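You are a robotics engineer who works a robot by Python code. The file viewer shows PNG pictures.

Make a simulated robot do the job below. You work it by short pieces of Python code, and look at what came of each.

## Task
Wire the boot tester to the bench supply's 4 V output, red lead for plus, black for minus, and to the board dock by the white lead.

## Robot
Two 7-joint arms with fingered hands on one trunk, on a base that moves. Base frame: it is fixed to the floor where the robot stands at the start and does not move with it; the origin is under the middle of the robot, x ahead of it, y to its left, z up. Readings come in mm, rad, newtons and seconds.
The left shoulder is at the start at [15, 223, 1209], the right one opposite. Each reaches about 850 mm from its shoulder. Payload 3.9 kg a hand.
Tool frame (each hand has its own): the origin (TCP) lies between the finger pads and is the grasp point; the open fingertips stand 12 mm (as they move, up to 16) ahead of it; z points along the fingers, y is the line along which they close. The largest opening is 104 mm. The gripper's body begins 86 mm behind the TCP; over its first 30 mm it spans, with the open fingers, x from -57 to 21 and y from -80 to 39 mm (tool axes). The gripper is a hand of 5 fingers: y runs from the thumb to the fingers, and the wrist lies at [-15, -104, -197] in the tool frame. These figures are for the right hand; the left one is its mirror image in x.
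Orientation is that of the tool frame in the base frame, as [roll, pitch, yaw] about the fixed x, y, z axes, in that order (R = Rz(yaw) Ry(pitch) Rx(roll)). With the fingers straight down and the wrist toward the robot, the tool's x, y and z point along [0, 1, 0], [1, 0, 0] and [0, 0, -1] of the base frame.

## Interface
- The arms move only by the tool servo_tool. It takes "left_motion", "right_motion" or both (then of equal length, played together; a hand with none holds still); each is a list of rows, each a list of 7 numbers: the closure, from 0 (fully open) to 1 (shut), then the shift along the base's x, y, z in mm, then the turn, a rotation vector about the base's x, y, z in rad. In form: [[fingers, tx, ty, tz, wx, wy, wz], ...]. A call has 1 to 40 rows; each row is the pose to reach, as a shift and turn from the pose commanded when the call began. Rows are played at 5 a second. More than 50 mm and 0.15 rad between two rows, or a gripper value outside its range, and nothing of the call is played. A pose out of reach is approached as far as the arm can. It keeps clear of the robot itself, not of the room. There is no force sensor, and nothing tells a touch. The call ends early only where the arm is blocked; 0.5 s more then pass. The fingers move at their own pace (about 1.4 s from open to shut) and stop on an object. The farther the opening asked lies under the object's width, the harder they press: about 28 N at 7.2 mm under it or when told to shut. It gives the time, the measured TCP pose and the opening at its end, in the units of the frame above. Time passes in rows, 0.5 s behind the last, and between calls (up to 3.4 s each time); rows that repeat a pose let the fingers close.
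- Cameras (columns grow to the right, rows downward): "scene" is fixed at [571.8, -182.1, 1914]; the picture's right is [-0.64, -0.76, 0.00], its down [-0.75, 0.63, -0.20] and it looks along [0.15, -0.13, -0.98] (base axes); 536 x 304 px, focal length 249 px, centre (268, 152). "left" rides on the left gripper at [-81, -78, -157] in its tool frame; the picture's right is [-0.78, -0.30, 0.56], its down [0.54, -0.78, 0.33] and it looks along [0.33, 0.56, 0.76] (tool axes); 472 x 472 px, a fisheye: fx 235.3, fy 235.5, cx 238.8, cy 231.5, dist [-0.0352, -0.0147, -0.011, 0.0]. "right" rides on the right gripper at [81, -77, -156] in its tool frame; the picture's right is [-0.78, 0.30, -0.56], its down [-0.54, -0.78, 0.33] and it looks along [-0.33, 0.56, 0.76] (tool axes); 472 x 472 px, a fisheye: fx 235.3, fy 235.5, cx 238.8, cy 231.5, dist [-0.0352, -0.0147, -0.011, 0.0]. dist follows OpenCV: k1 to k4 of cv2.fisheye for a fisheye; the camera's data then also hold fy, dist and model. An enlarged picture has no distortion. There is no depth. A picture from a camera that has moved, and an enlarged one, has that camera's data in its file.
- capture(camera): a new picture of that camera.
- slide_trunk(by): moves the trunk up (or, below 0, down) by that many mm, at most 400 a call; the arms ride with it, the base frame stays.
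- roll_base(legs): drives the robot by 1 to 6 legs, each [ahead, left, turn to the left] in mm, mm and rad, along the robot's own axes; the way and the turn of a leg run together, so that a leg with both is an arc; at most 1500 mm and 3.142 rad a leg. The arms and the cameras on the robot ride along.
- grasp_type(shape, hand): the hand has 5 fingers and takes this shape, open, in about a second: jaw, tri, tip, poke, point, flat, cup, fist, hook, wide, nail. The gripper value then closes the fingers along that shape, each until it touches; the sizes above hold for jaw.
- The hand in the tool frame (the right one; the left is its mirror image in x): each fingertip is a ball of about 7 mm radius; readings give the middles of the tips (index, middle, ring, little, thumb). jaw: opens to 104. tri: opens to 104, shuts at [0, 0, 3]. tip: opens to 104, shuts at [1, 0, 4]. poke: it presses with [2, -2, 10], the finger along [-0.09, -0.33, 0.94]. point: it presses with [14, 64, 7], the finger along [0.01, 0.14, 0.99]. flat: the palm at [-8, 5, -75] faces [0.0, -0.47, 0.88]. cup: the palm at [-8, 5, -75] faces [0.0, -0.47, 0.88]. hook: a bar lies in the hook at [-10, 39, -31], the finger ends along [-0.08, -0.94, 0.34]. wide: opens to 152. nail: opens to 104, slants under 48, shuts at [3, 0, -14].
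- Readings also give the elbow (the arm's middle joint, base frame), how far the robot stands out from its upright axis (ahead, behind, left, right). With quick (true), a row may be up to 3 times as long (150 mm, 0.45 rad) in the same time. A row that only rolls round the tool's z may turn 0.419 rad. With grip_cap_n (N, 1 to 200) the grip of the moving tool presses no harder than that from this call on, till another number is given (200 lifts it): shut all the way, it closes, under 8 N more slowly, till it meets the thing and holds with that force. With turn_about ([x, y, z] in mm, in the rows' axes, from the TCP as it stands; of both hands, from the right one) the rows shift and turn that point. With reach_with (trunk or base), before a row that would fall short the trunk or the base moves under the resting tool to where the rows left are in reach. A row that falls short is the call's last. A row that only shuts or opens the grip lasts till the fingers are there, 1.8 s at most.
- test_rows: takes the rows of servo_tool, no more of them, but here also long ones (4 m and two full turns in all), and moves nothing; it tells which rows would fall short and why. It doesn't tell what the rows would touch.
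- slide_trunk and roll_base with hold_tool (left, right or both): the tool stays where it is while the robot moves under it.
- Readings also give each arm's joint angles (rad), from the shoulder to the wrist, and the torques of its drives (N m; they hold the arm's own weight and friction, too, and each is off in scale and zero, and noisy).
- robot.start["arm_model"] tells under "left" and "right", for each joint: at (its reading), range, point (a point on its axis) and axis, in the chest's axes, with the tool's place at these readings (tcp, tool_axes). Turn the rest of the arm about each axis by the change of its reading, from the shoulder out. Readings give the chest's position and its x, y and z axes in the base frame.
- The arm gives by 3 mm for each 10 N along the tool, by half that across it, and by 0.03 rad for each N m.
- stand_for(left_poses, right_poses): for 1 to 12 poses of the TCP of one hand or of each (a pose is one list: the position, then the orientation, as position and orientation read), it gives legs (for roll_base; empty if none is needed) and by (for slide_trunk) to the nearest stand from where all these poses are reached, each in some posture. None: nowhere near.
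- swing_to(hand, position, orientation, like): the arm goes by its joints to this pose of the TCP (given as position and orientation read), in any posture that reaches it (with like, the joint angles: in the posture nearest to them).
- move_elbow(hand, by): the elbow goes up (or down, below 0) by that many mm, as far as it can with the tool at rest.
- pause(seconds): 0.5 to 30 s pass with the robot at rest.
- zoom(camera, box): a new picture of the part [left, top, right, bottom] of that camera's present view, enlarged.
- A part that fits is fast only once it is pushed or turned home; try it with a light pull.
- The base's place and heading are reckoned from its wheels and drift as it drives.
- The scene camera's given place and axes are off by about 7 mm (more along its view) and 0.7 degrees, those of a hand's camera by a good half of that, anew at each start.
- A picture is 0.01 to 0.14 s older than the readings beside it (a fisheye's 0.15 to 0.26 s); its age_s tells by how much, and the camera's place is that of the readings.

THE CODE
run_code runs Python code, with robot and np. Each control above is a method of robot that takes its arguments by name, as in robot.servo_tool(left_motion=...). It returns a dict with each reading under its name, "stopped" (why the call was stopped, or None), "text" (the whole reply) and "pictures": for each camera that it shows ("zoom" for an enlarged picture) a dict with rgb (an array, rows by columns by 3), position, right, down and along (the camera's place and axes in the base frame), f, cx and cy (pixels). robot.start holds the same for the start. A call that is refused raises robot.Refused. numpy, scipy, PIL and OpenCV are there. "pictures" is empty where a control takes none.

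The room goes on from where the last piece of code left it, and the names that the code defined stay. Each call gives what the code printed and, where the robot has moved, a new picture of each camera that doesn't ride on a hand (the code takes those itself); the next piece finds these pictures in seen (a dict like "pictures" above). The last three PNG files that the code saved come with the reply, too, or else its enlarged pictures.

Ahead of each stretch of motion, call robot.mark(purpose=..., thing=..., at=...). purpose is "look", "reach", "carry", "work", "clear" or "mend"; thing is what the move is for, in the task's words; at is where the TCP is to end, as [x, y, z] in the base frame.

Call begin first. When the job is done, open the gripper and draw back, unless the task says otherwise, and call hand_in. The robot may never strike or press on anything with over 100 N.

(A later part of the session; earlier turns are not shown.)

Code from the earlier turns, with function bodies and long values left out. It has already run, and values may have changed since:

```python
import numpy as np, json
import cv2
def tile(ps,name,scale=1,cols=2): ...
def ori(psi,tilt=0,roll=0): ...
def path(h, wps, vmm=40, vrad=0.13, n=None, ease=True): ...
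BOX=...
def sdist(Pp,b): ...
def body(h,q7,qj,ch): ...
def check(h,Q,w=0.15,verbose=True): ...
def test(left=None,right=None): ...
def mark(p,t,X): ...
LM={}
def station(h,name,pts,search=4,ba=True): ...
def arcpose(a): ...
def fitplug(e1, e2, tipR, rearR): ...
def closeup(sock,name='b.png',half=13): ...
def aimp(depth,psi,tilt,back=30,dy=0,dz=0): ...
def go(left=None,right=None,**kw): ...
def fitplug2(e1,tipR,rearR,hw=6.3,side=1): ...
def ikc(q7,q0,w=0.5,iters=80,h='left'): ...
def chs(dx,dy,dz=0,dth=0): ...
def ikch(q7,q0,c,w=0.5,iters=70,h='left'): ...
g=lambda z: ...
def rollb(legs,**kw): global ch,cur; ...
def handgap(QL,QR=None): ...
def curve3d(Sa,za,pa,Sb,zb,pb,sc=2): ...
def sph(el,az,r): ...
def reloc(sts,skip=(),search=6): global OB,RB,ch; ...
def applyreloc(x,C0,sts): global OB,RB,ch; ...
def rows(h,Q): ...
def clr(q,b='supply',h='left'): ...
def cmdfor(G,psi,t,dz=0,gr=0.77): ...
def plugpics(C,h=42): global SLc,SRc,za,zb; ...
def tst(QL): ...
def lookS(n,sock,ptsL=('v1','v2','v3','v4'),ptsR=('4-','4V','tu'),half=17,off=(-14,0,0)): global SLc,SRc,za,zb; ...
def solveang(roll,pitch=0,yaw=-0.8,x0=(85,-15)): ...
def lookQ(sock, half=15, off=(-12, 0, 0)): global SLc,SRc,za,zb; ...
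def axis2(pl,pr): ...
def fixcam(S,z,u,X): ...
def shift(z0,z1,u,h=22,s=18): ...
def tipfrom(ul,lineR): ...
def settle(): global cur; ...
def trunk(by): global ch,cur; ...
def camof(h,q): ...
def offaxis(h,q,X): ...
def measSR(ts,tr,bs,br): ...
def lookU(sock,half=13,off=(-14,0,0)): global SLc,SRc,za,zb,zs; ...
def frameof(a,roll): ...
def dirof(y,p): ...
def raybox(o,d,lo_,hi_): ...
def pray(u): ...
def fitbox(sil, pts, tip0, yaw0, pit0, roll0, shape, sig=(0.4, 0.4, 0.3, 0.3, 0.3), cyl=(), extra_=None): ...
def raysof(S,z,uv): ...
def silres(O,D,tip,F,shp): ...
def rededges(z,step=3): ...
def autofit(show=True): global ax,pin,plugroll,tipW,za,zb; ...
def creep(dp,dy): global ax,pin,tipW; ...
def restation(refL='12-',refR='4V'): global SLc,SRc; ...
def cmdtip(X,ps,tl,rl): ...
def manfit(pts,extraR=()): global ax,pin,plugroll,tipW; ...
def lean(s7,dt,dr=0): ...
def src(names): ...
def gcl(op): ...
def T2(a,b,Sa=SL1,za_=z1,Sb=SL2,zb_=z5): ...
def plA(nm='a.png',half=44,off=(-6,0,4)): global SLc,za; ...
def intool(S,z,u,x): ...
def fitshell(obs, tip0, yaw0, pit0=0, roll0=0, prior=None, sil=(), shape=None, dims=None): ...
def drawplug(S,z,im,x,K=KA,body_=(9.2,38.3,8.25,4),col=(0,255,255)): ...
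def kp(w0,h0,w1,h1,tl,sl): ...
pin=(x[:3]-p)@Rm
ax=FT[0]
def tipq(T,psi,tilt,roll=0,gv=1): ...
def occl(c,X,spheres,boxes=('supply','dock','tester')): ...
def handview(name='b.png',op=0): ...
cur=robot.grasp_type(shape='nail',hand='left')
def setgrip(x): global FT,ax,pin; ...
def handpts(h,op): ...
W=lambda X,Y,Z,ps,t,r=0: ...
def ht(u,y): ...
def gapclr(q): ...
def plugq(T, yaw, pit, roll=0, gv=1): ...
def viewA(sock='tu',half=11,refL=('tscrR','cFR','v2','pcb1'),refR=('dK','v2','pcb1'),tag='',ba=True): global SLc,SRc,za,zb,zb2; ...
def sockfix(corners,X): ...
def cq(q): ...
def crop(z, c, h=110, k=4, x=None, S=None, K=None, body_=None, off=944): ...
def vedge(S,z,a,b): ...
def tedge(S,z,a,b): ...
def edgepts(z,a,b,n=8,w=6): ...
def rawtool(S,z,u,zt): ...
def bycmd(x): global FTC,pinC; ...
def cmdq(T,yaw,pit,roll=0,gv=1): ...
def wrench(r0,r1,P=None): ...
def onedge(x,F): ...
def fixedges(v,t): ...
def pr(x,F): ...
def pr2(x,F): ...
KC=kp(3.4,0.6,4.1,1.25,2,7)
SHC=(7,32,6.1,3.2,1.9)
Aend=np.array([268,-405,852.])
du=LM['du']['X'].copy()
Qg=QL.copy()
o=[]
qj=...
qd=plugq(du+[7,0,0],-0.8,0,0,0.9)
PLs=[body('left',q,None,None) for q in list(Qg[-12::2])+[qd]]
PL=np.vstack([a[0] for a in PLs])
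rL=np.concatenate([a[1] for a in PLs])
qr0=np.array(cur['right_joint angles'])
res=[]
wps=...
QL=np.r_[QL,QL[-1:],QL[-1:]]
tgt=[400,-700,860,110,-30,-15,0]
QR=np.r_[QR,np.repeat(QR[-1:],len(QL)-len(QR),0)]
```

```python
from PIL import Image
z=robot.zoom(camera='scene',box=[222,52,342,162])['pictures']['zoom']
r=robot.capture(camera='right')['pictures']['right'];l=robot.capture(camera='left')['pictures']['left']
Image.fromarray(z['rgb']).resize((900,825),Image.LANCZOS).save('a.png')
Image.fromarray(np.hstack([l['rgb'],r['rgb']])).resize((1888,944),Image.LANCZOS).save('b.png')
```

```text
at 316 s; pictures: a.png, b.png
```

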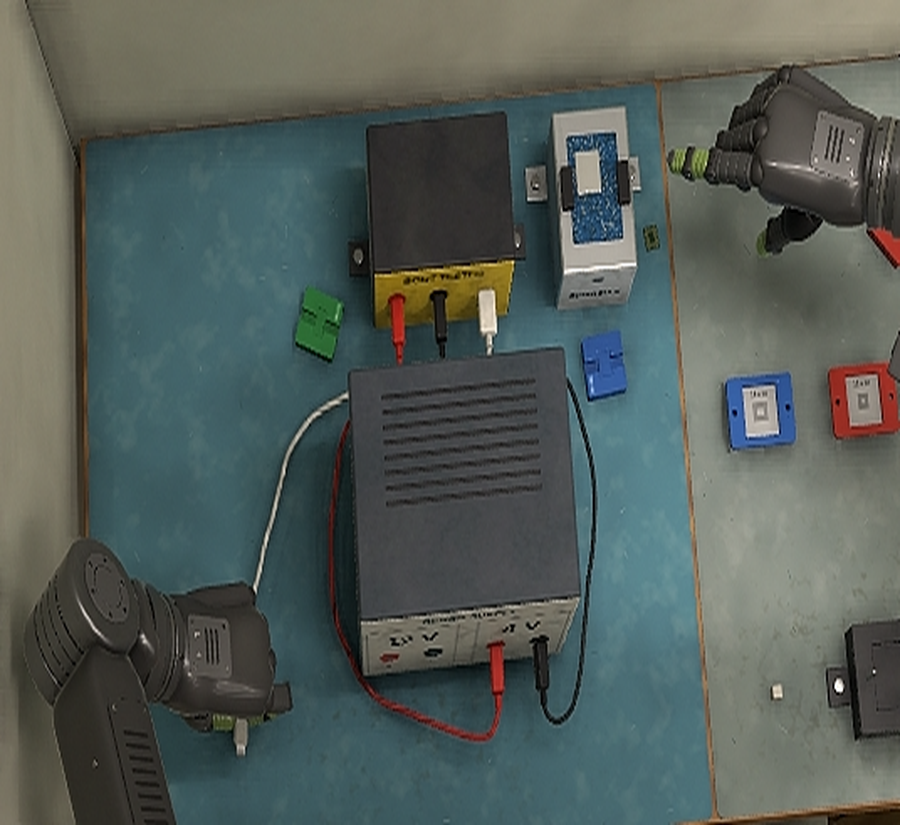

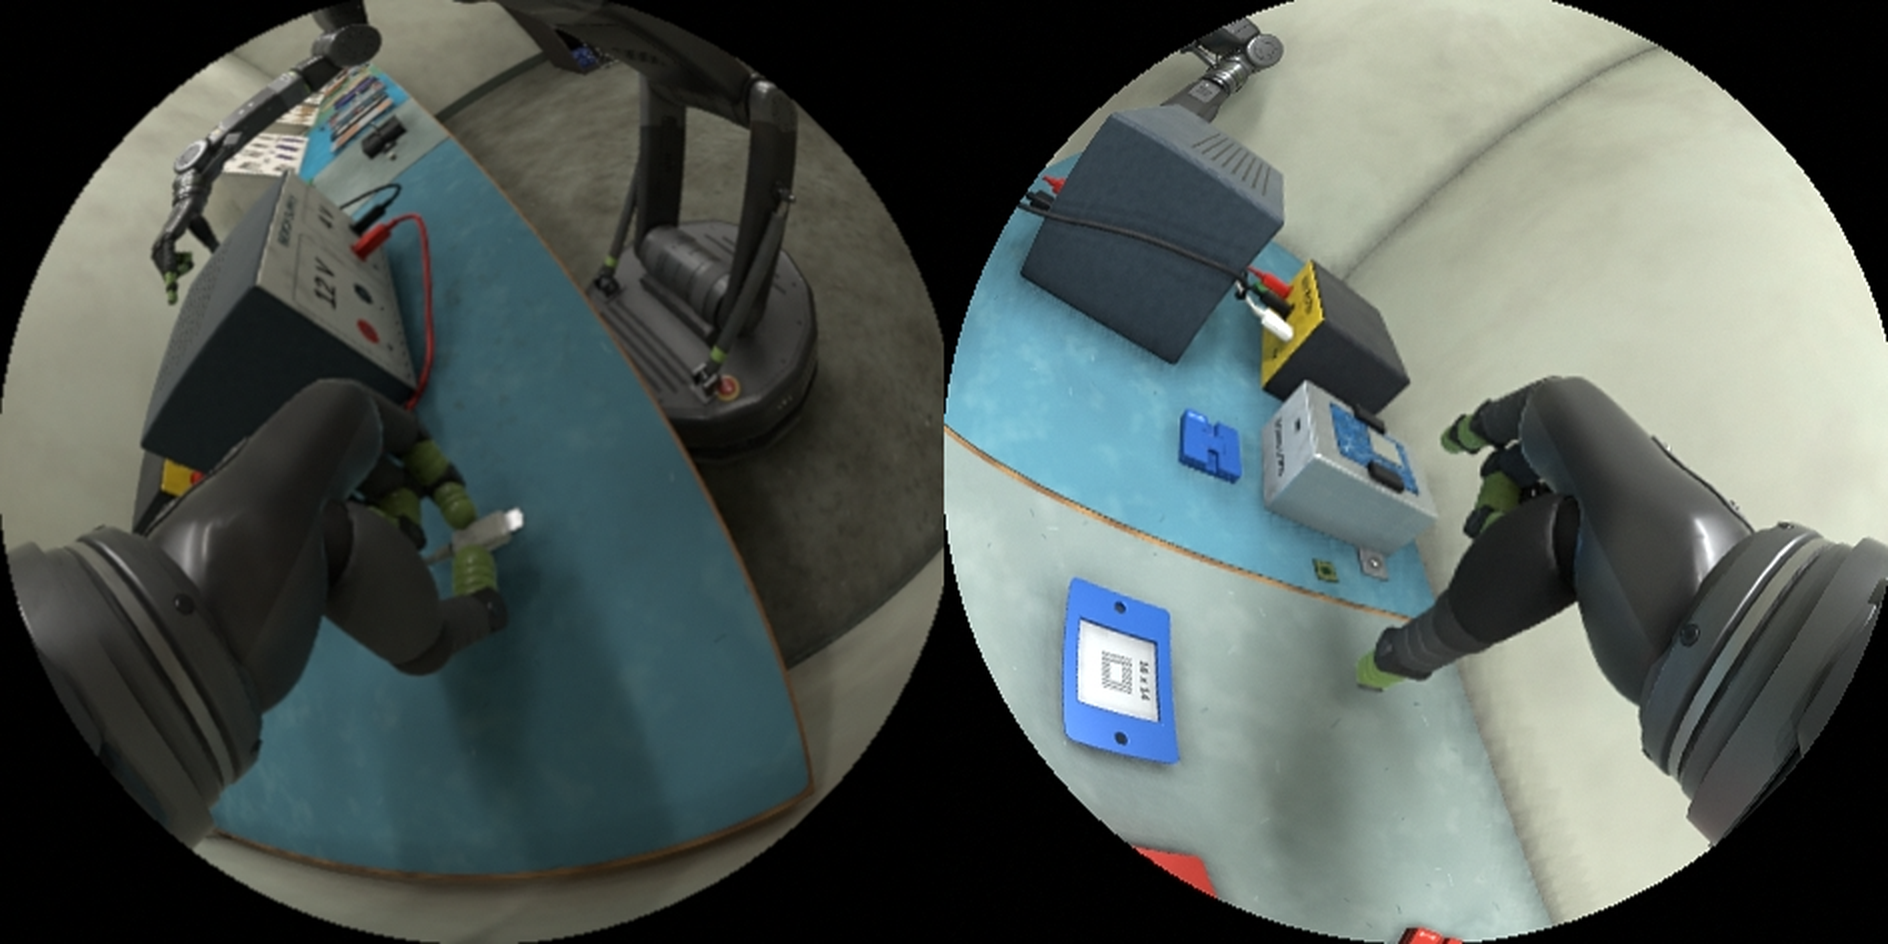

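```python
Q1=path('left',wps[:3],vmm=42,vrad=0.14)
print(len(Q1));test(Q1)
mark('carry','white lead USB-C plug to the board dock',QL[-1])
rr=go(left=Q1,grip_cap_n=9)
z=robot.zoom(camera='scene',box=[222,52,342,162])['pictures']['zoom']
r=robot.capture(camera='right')['pictures']['right'];l=robot.capture(camera='left')['pictures']['left']
Image.fromarray(z['rgb']).resize((900,825),Image.LANCZOS).save('a.png')
Image.fromarray(np.hstack([l['rgb'],r['rgb']])).resize((1888,944),Image.LANCZOS).save('b.png')
```

```text
11
every row is in reach
left fingertips at the last pose, as now bent (base frame): [[903.0, -436.0, 1073.0], [928.0, -409.0, 1105.0], [941.0, -398.0, 1101.0], [953.0, -392.0, 1099.0], [893.0, -415.0, 1074.0]]
left at [ 232.35 -284.35 1060.1 ] ang [-25.18 -33.17  -0.03] err [0.81 0.18 0.22] open 7.2 q [ 0.7   0.82 -0.23  1.4   1.61 -1.57 -0.17] elb [ -93. -175. 1108.]
right at [ 340.42 -641.63  889.5 ] ang [ 72.2   -7.93 -29.76] err [ 0.42  0.37 -2.5 ] open 103.9 q [ 0.41  0.21 -0.27  1.39 -1.91  0.96  1.97] elb [ -17. -918.  978.]
t 319.6 stopped None chest [-233.82 -652.97 1266.9 ] tipsL [[-3.6, 10.2, -14.5], [-3.8, -14.1, -14.9]]
tau [16.48, 9.3, 5.36, 1.58, 1.17, 0.26, -0.11]
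at 320 s; pictures: scene, a.png, b.png
```

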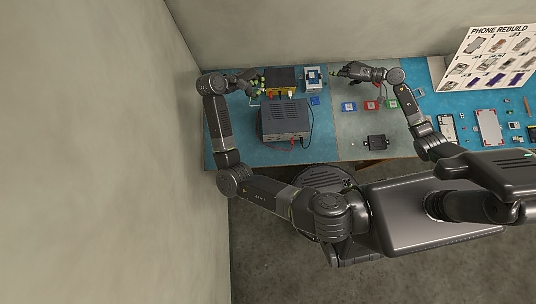

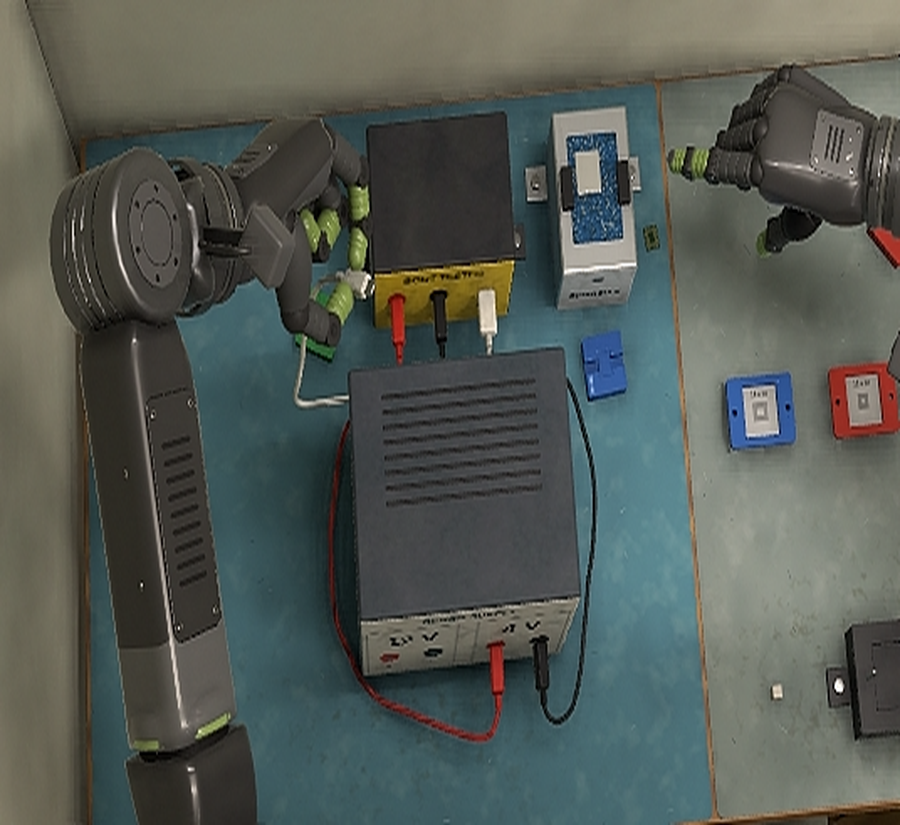

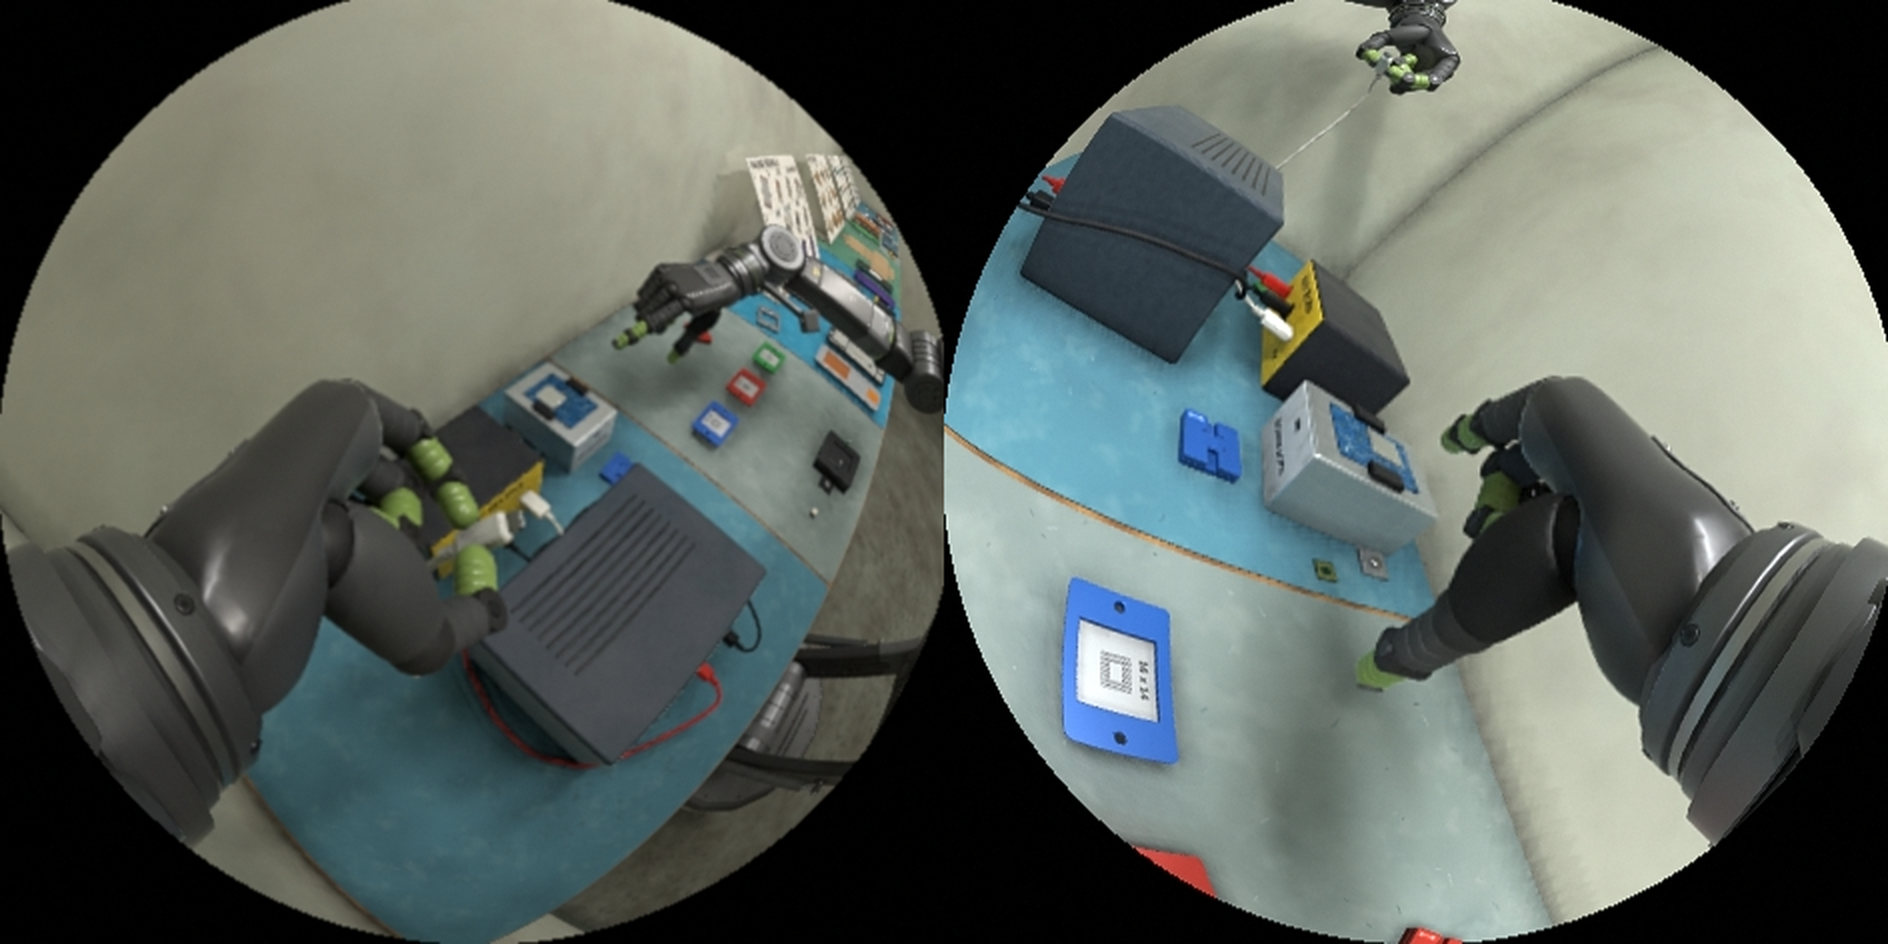

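```python
z=robot.zoom(camera='scene',box=[252,82,297,116])['pictures']['zoom']
l=robot.zoom(camera='left',box=[195,230,305,340])['pictures']['zoom'];r=robot.zoom(camera='right',box=[110,10,270,180])['pictures']['zoom']
Image.fromarray(z['rgb']).resize((1000,756),Image.LANCZOS).save('a.png')
tile([g(l),g(r)],'b.png',2)
```

```text
at 320 s; pictures: a.png, b.png
```

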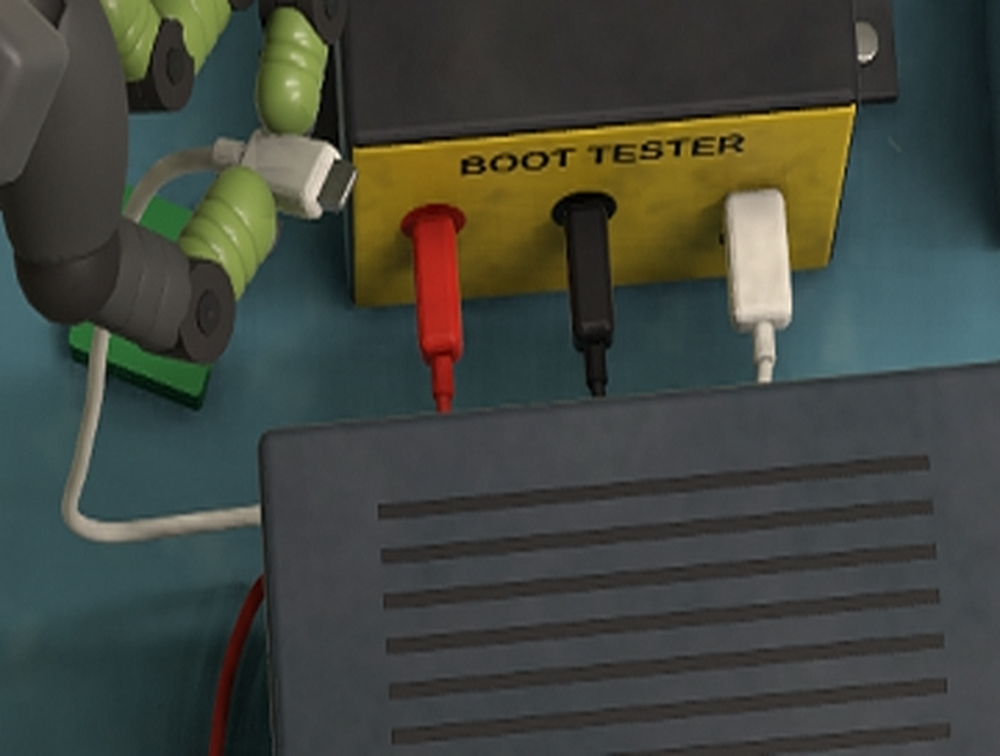

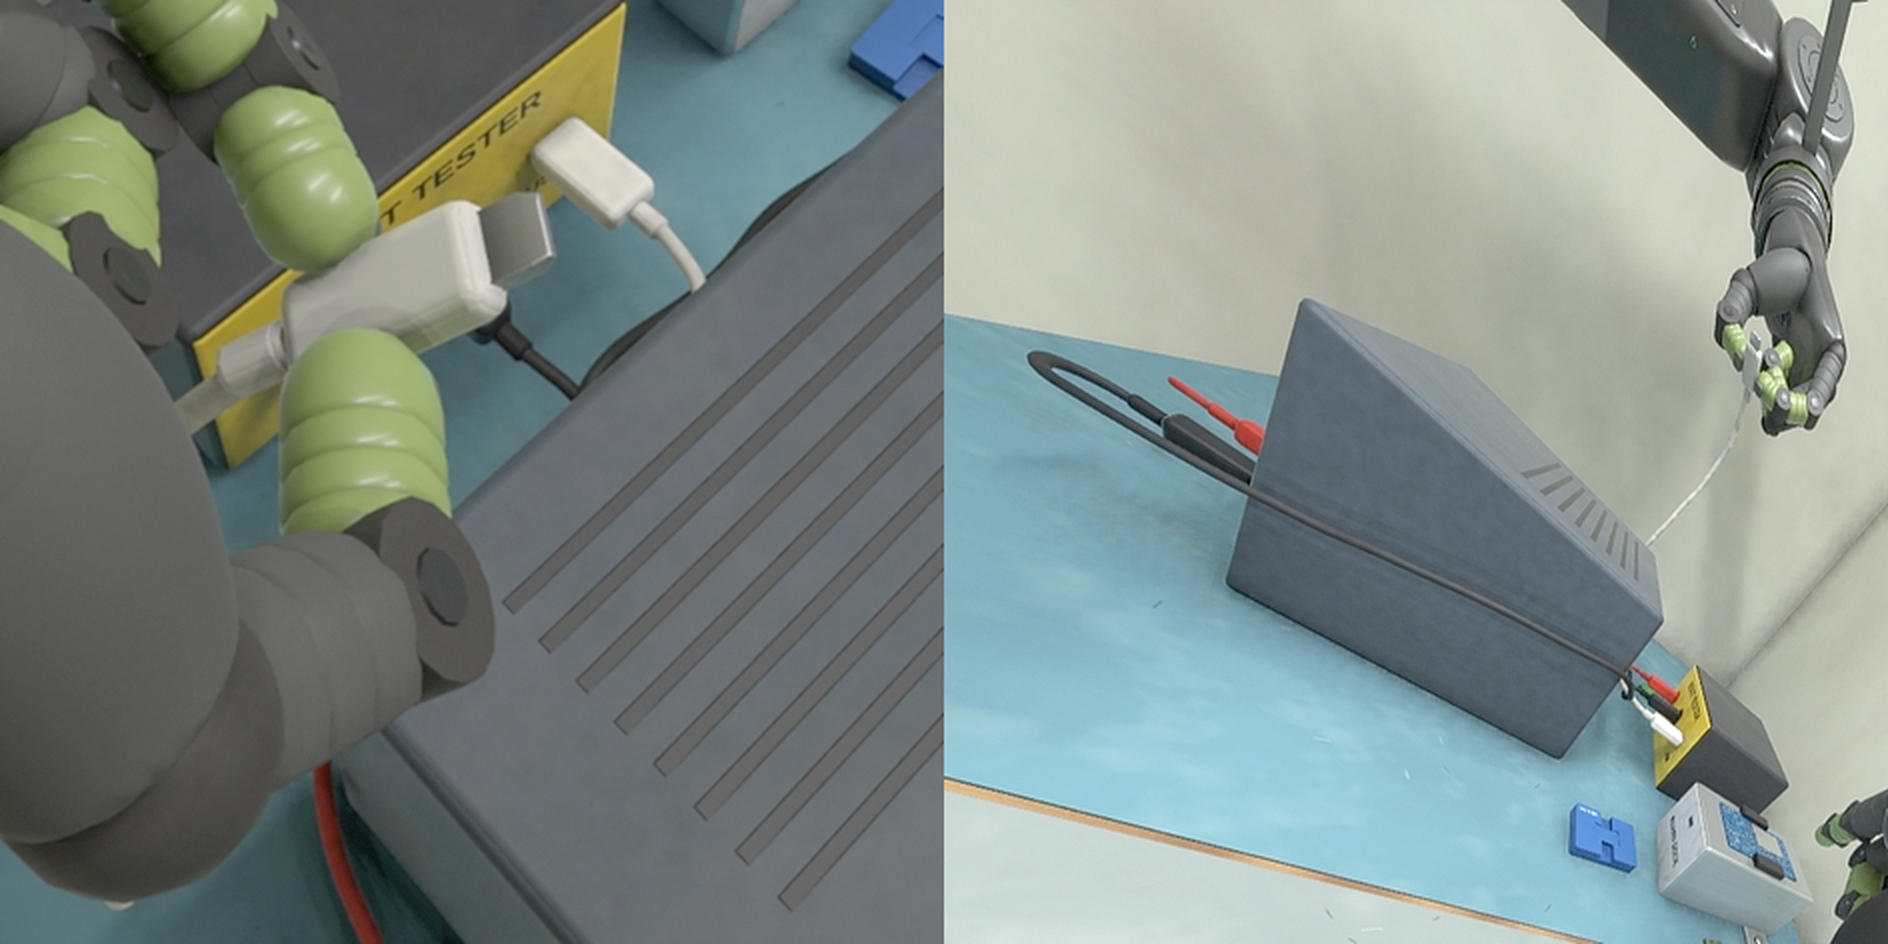

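```python
Q2=path('left',[W(268,-400,1120,2,-35,-5)]+wps[4:],vmm=42,vrad=0.14);Q2=np.r_[Q2,Q2[-1:],Q2[-1:]]
QR=path('right',[[372,-680,885,90,-18,-23,0],tgt],n=12);QR=np.r_[QR,np.repeat(QR[-1:],len(Q2)-len(QR),0)]
print(len(Q2));handgap(Q2,QR);test(Q2,QR)
mark('carry','white lead USB-C plug to the board dock',Q2[-1])
rr=go(left=Q2,right=QR,grip_cap_n=9)
z=robot.zoom(camera='scene',box=[242,52,362,162])['pictures']['zoom']
r=robot.capture(camera='right')['pictures']['right'];l=robot.capture(camera='left')['pictures']['left']
Image.fromarray(z['rgb']).resize((900,825),Image.LANCZOS).save('a.png')
Image.fromarray(np.hstack([l['rgb'],r['rgb']])).resize((1888,944),Image.LANCZOS).save('b.png')
```

```text
20
handgap (74, 'cam', 'palm', 17)
every row is in reach
left fingertips at the last pose, as now bent (base frame): [[764.0, -637.0, 865.0], [743.0, -642.0, 908.0], [728.0, -634.0, 913.0], [717.0, -628.0, 918.0], [749.0, -656.0, 863.0]]
right fingertips at the last pose, as now bent (base frame): [[797.0, -810.0, 871.0], [762.0, -873.0, 901.0], [769.0, -883.0, 914.0], [774.0, -890.0, 924.0], [766.0, -919.0, 841.0]]
left at [ 248.03 -537.08  849.2 ] ang [89.98 -1.84 -5.88] err [ 0.59  0.11 -0.43] open 6.0 q [ 1.12  0.   -1.66  1.14  0.8  -1.96  2.64] elb [  72. -412. 1120.]
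right at [ 399.59 -701.6   858.4 ] ang [110.15 -30.07 -15.07] err [-0.41 -1.6  -1.6 ] open 103.9 q [ 0.75  0.25 -0.35  0.81 -1.7   1.25  1.07] elb [  71. -918. 1046.]
t 324.7 stopped None chest [-231.66 -655.22 1265.3 ] tipsL [[-4.0, 8.9, -12.9], [-3.5, -13.4, -15.4]]
tau [20.41, -0.38, 4.18, -0.23, -0.41, -0.77, -0.1]
at 325 s; pictures: scene, a.png, b.png
```

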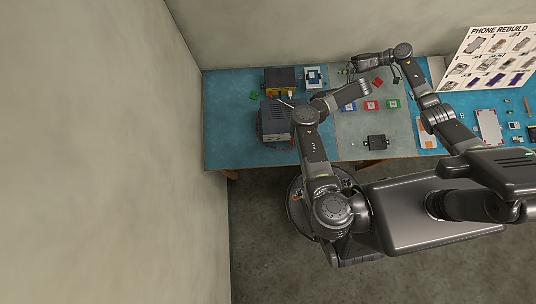

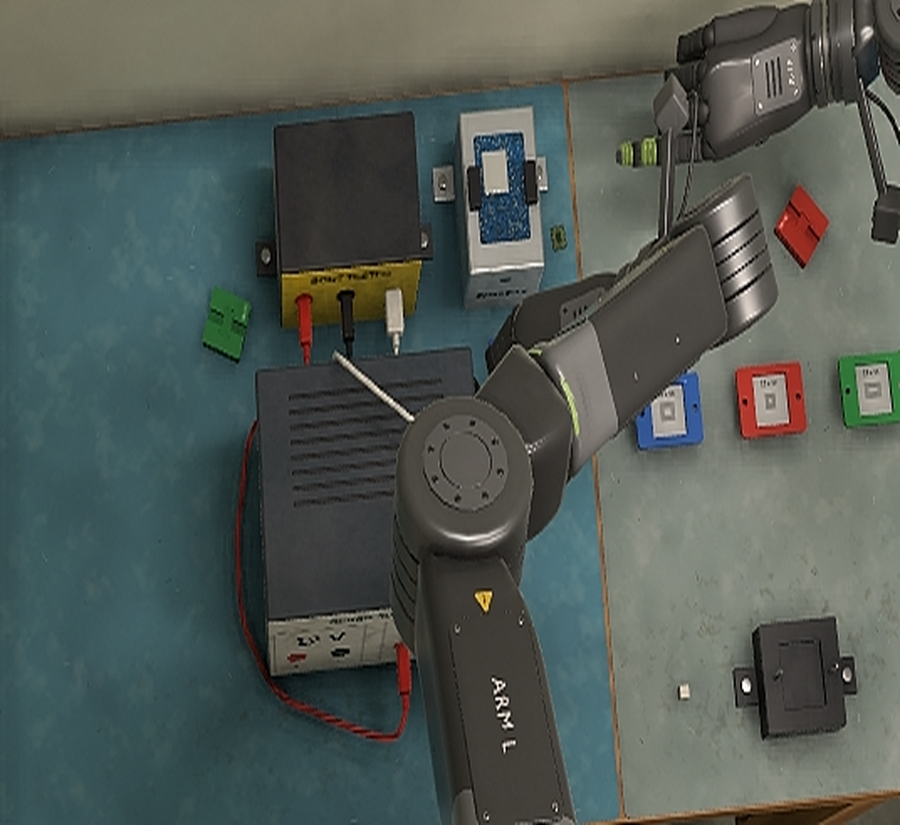

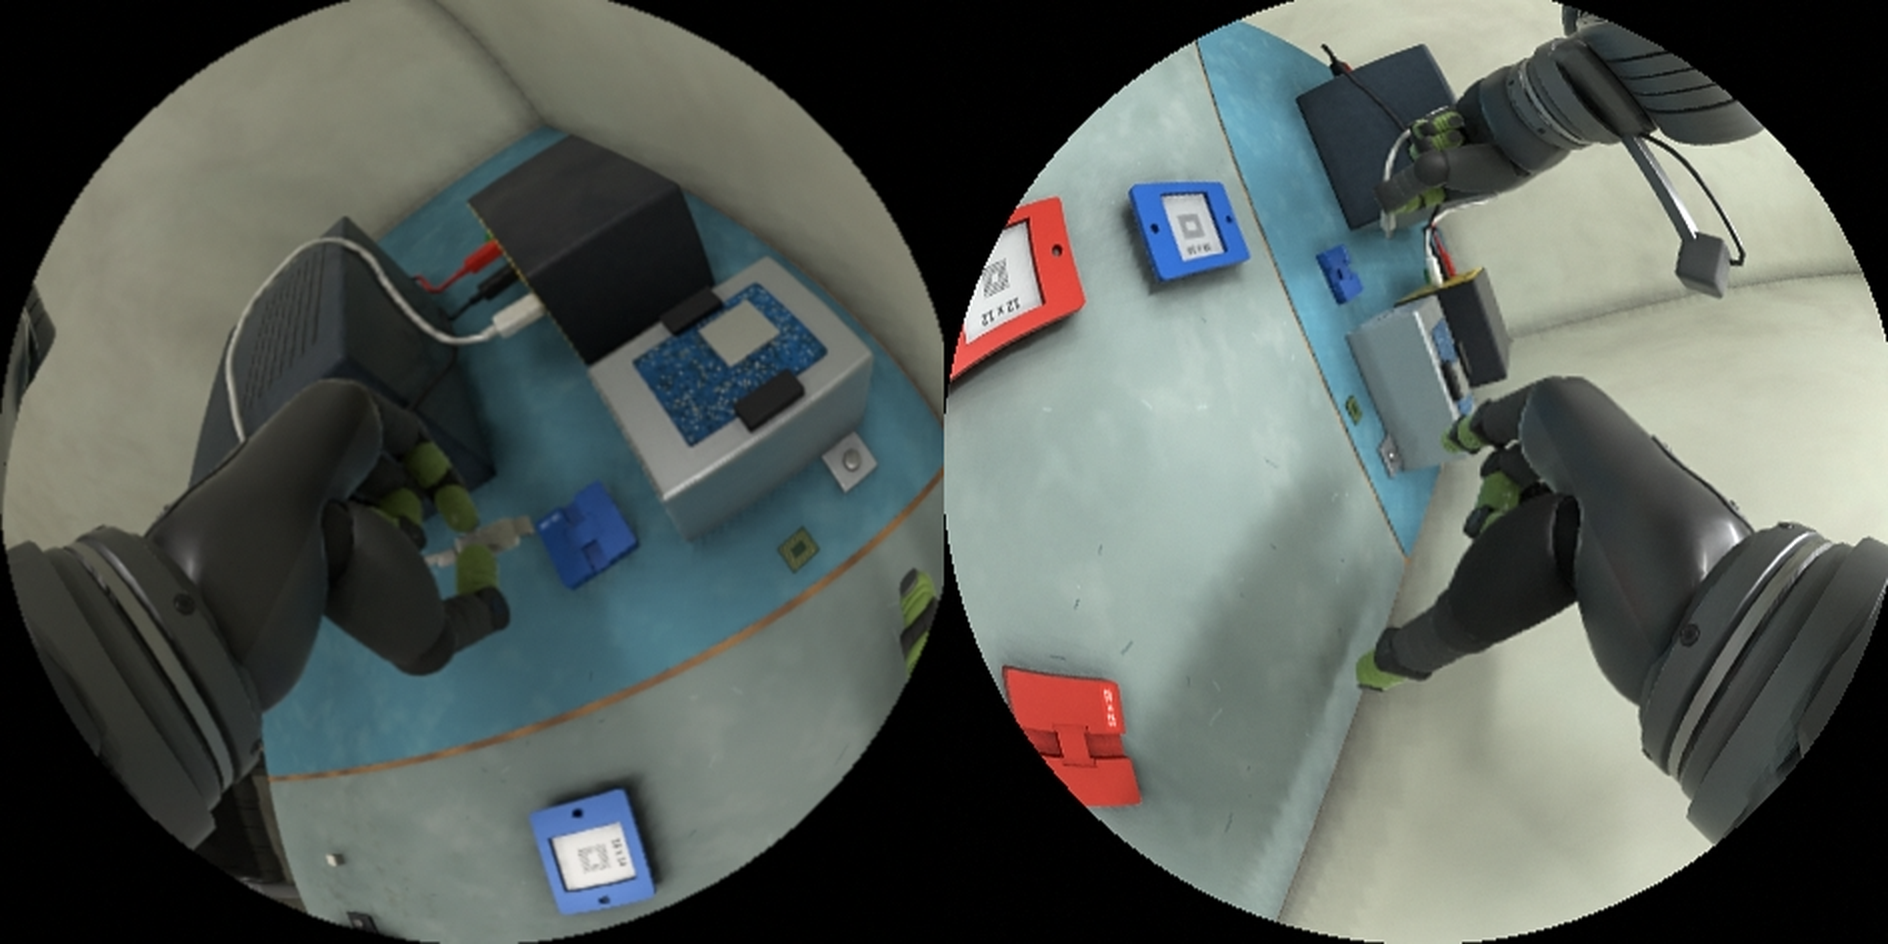

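```python
SLc=station('left','Lc1',['pcb1','pcb2','dscrR','dscrL'],4,False);SRc=station('right','Rc1',['pcb1','dK','du','v2','dscrR'],4,False)
p,Rm=SLc.tool
za=SLc.zoom(p+Rm@[-8,0,-12],42,False);zb=SRc.zoom(p+Rm@[-8,0,-12],42,False)
tile([g(za),g(zb)],'a.png',2)
print(p,p+Rm@pin)
```

```text
Lc1 matched ['pcb1', 'pcb2', 'dscrR']
Rc1 matched ['pcb1', 'pcb2']
[ 248.03 -537.08  849.2 ] [ 273.13 -542.65  858.31]
at 325 s; pictures: a.png
```

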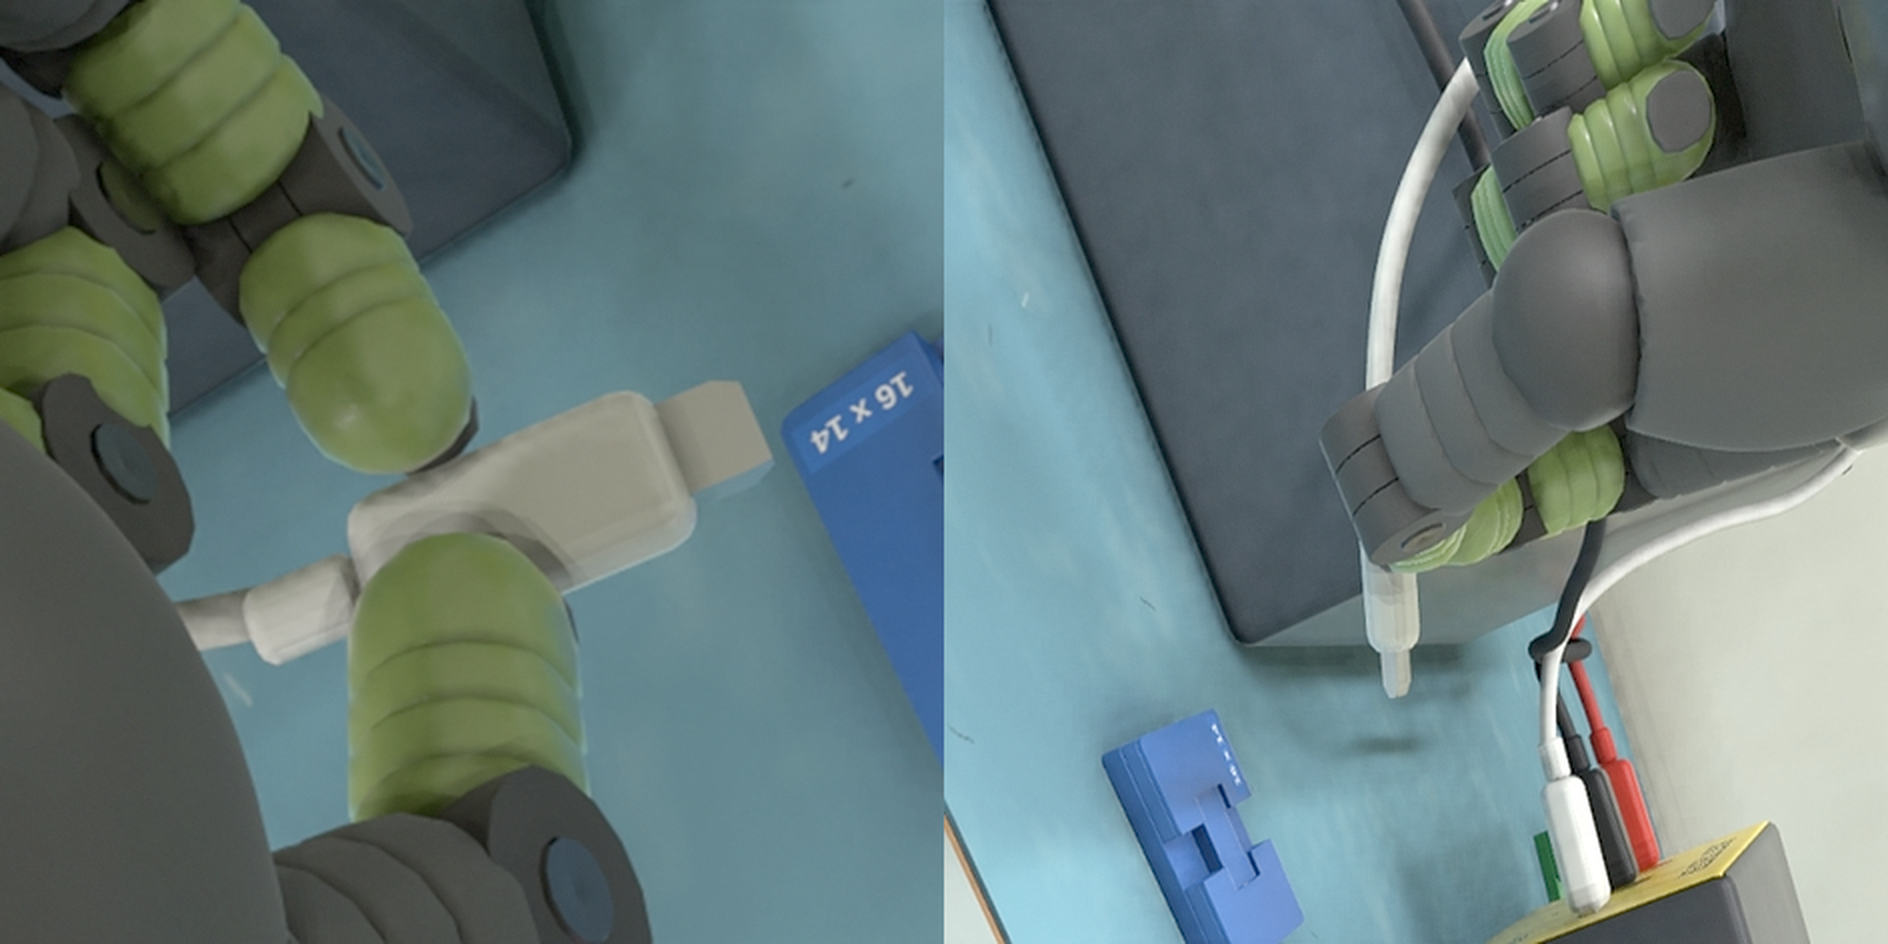

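```python
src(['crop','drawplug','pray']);print(KC)
za=SLc.zoom(p+Rm@[-10,-3,-9],30,False);zb=SRc.zoom(p+Rm@[-16,-3,-7],22,False)
tile([g(za),g(zb)],'a.png',2)
```

```text
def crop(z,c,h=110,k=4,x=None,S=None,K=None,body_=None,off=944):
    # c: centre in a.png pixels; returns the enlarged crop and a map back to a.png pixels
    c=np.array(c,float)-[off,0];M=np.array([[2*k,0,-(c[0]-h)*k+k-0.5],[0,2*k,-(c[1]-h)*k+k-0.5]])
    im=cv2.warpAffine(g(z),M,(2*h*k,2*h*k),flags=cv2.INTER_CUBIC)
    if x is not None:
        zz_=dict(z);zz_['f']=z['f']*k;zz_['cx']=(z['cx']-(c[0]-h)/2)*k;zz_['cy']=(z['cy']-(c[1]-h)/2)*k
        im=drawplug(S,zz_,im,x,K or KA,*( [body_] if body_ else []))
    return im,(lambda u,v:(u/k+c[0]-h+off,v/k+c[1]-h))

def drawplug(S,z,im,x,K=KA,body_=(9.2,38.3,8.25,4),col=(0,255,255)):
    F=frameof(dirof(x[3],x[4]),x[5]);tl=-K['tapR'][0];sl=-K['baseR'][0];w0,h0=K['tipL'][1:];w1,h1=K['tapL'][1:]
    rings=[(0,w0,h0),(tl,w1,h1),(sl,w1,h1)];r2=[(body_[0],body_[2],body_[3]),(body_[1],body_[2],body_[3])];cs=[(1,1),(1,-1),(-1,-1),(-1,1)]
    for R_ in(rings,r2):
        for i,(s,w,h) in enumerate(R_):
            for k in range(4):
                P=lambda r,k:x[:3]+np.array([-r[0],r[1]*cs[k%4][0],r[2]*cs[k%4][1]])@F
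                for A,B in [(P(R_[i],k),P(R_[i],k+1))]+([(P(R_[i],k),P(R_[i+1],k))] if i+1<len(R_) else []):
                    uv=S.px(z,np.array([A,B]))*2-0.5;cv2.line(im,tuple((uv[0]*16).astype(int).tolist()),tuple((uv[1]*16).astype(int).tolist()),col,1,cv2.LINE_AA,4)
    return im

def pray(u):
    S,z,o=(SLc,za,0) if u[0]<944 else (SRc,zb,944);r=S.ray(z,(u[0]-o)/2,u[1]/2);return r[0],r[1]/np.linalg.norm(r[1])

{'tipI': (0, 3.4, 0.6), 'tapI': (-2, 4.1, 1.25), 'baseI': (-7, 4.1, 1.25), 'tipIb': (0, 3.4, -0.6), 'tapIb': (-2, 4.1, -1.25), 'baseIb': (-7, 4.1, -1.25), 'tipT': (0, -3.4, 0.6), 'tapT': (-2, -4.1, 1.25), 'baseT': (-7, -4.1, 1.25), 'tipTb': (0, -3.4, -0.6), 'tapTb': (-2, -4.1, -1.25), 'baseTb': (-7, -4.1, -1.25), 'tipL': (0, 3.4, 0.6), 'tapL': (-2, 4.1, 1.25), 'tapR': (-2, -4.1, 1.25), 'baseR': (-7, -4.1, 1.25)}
at 325 s; pictures: a.png
```

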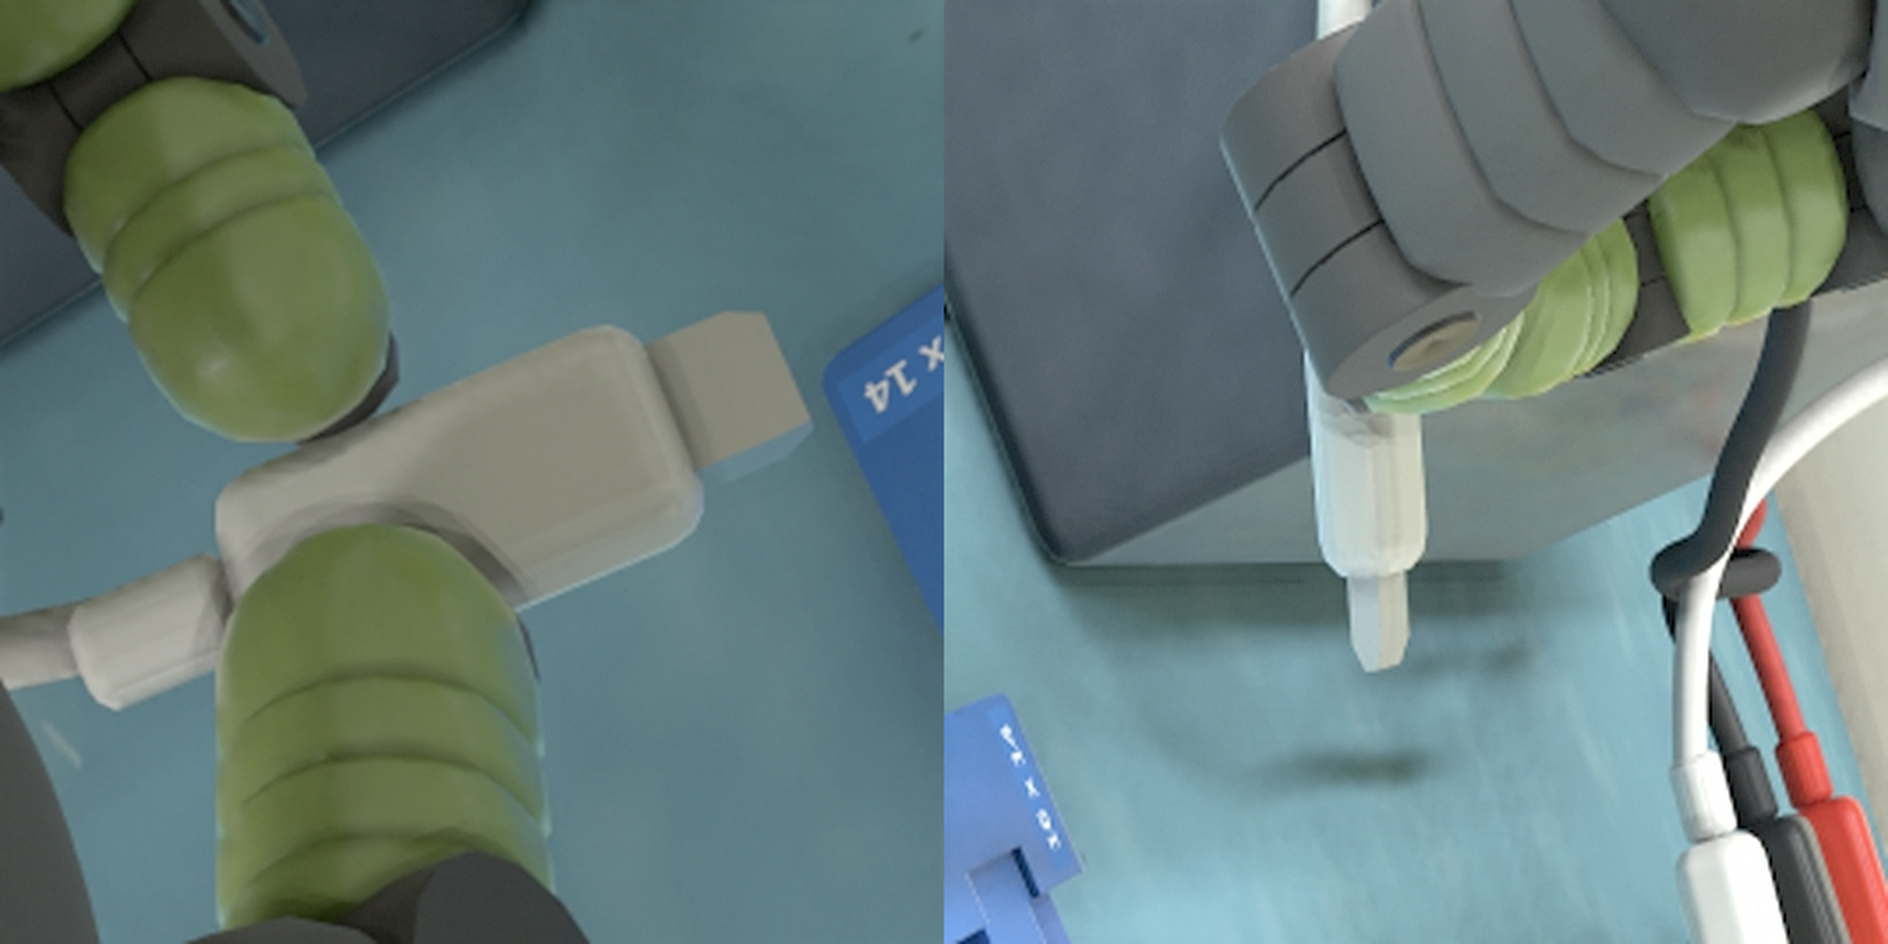

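```python
obs=[((764,314),KC['tipI']),((720,314),KC['tapI']),((650,345),KC['baseI']),((811,423),KC['tipT']),((767,443),KC['tapT']),((697,469),KC['baseT']),
((1381,670),KC['tipT']),((1367,670),KC['tipTb']),((1401,664),KC['tipI']),((1379,641),KC['tapT']),((1409,634),KC['tapI']),((1352,643),KC['tapTb']),((1377,577),KC['baseT'])]
sil=[(450,387),(320,443),(560,340),(600,574),(660,551),(1307,380),(1317,520),(1423,450),(1428,530)]
x=fitshell(obs,p+Rm@pin,-5,-15,0,sil=sil,shape=SHC)
setgrip(x)
tile([drawplug(SLc,za,cv2.resize(g(za),None,fx=2,fy=2,interpolation=cv2.INTER_CUBIC),x,KC,SHC[:4]),drawplug(SRc,zb,cv2.resize(g(zb),None,fx=2,fy=2,interpolation=cv2.INTER_CUBIC),x,KC,SHC[:4])],'b.png',2,1)
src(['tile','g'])
```

```text
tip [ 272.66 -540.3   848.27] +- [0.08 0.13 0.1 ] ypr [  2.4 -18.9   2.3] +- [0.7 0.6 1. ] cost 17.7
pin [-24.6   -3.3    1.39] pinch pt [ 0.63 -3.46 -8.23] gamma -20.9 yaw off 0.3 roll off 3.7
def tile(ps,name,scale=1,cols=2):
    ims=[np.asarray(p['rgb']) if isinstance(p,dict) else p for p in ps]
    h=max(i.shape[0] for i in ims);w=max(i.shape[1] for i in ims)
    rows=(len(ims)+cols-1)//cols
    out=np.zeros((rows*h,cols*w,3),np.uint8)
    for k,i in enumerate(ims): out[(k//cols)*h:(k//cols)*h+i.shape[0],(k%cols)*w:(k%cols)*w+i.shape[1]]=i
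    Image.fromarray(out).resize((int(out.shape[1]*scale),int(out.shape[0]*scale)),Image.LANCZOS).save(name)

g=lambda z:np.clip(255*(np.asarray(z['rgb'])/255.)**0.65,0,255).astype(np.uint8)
at 325 s; pictures: none, as the robot has not moved
```

```python
def ovl(x,name='b.png'):
    tile([drawplug(SLc,za,cv2.resize(g(za),None,fx=2,fy=2,interpolation=cv2.INTER_CUBIC),x,KC,SHC[:4]),drawplug(SRc,zb,cv2.resize(g(zb),None,fx=2,fy=2,interpolation=cv2.INTER_CUBIC),x,KC,SHC[:4])],name,1,2)
ovl(x)
du=LM['du']['X'];print(du,SLc.n*[1,1,1,1e3,1e3,1e3],SRc.n*[1,1,1,1e3,1e3,1e3])
for T in ([du[0]-3,du[1],du[2]],[du[0]+7,du[1],du[2]]):
    q=plugq(T,-0.8,0,0);print(q.round(1));check('left',path('left',[q]));handgap([q])
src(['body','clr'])
```

```text
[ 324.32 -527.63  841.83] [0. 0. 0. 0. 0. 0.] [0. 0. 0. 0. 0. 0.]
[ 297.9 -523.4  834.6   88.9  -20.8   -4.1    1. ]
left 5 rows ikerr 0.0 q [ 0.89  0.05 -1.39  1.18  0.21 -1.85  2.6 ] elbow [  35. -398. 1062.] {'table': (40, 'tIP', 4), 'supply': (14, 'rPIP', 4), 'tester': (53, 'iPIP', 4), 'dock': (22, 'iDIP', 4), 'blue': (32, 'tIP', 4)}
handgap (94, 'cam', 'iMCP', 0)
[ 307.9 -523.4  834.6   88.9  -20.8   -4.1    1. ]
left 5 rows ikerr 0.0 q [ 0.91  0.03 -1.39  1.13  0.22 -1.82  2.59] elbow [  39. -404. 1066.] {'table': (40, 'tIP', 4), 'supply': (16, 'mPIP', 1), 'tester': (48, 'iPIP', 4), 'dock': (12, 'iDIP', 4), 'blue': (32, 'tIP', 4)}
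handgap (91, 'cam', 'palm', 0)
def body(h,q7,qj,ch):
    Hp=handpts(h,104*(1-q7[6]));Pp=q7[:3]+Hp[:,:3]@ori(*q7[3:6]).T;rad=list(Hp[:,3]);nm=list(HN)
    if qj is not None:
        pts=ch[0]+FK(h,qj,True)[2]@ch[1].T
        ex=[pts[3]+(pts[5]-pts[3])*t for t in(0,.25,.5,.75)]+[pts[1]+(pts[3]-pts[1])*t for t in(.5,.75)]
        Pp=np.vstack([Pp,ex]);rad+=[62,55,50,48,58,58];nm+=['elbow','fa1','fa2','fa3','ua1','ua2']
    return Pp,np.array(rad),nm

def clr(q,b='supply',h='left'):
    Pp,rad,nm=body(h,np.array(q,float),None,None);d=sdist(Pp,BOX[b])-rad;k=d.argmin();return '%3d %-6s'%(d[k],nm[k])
at 325 s; pictures: b.png
```

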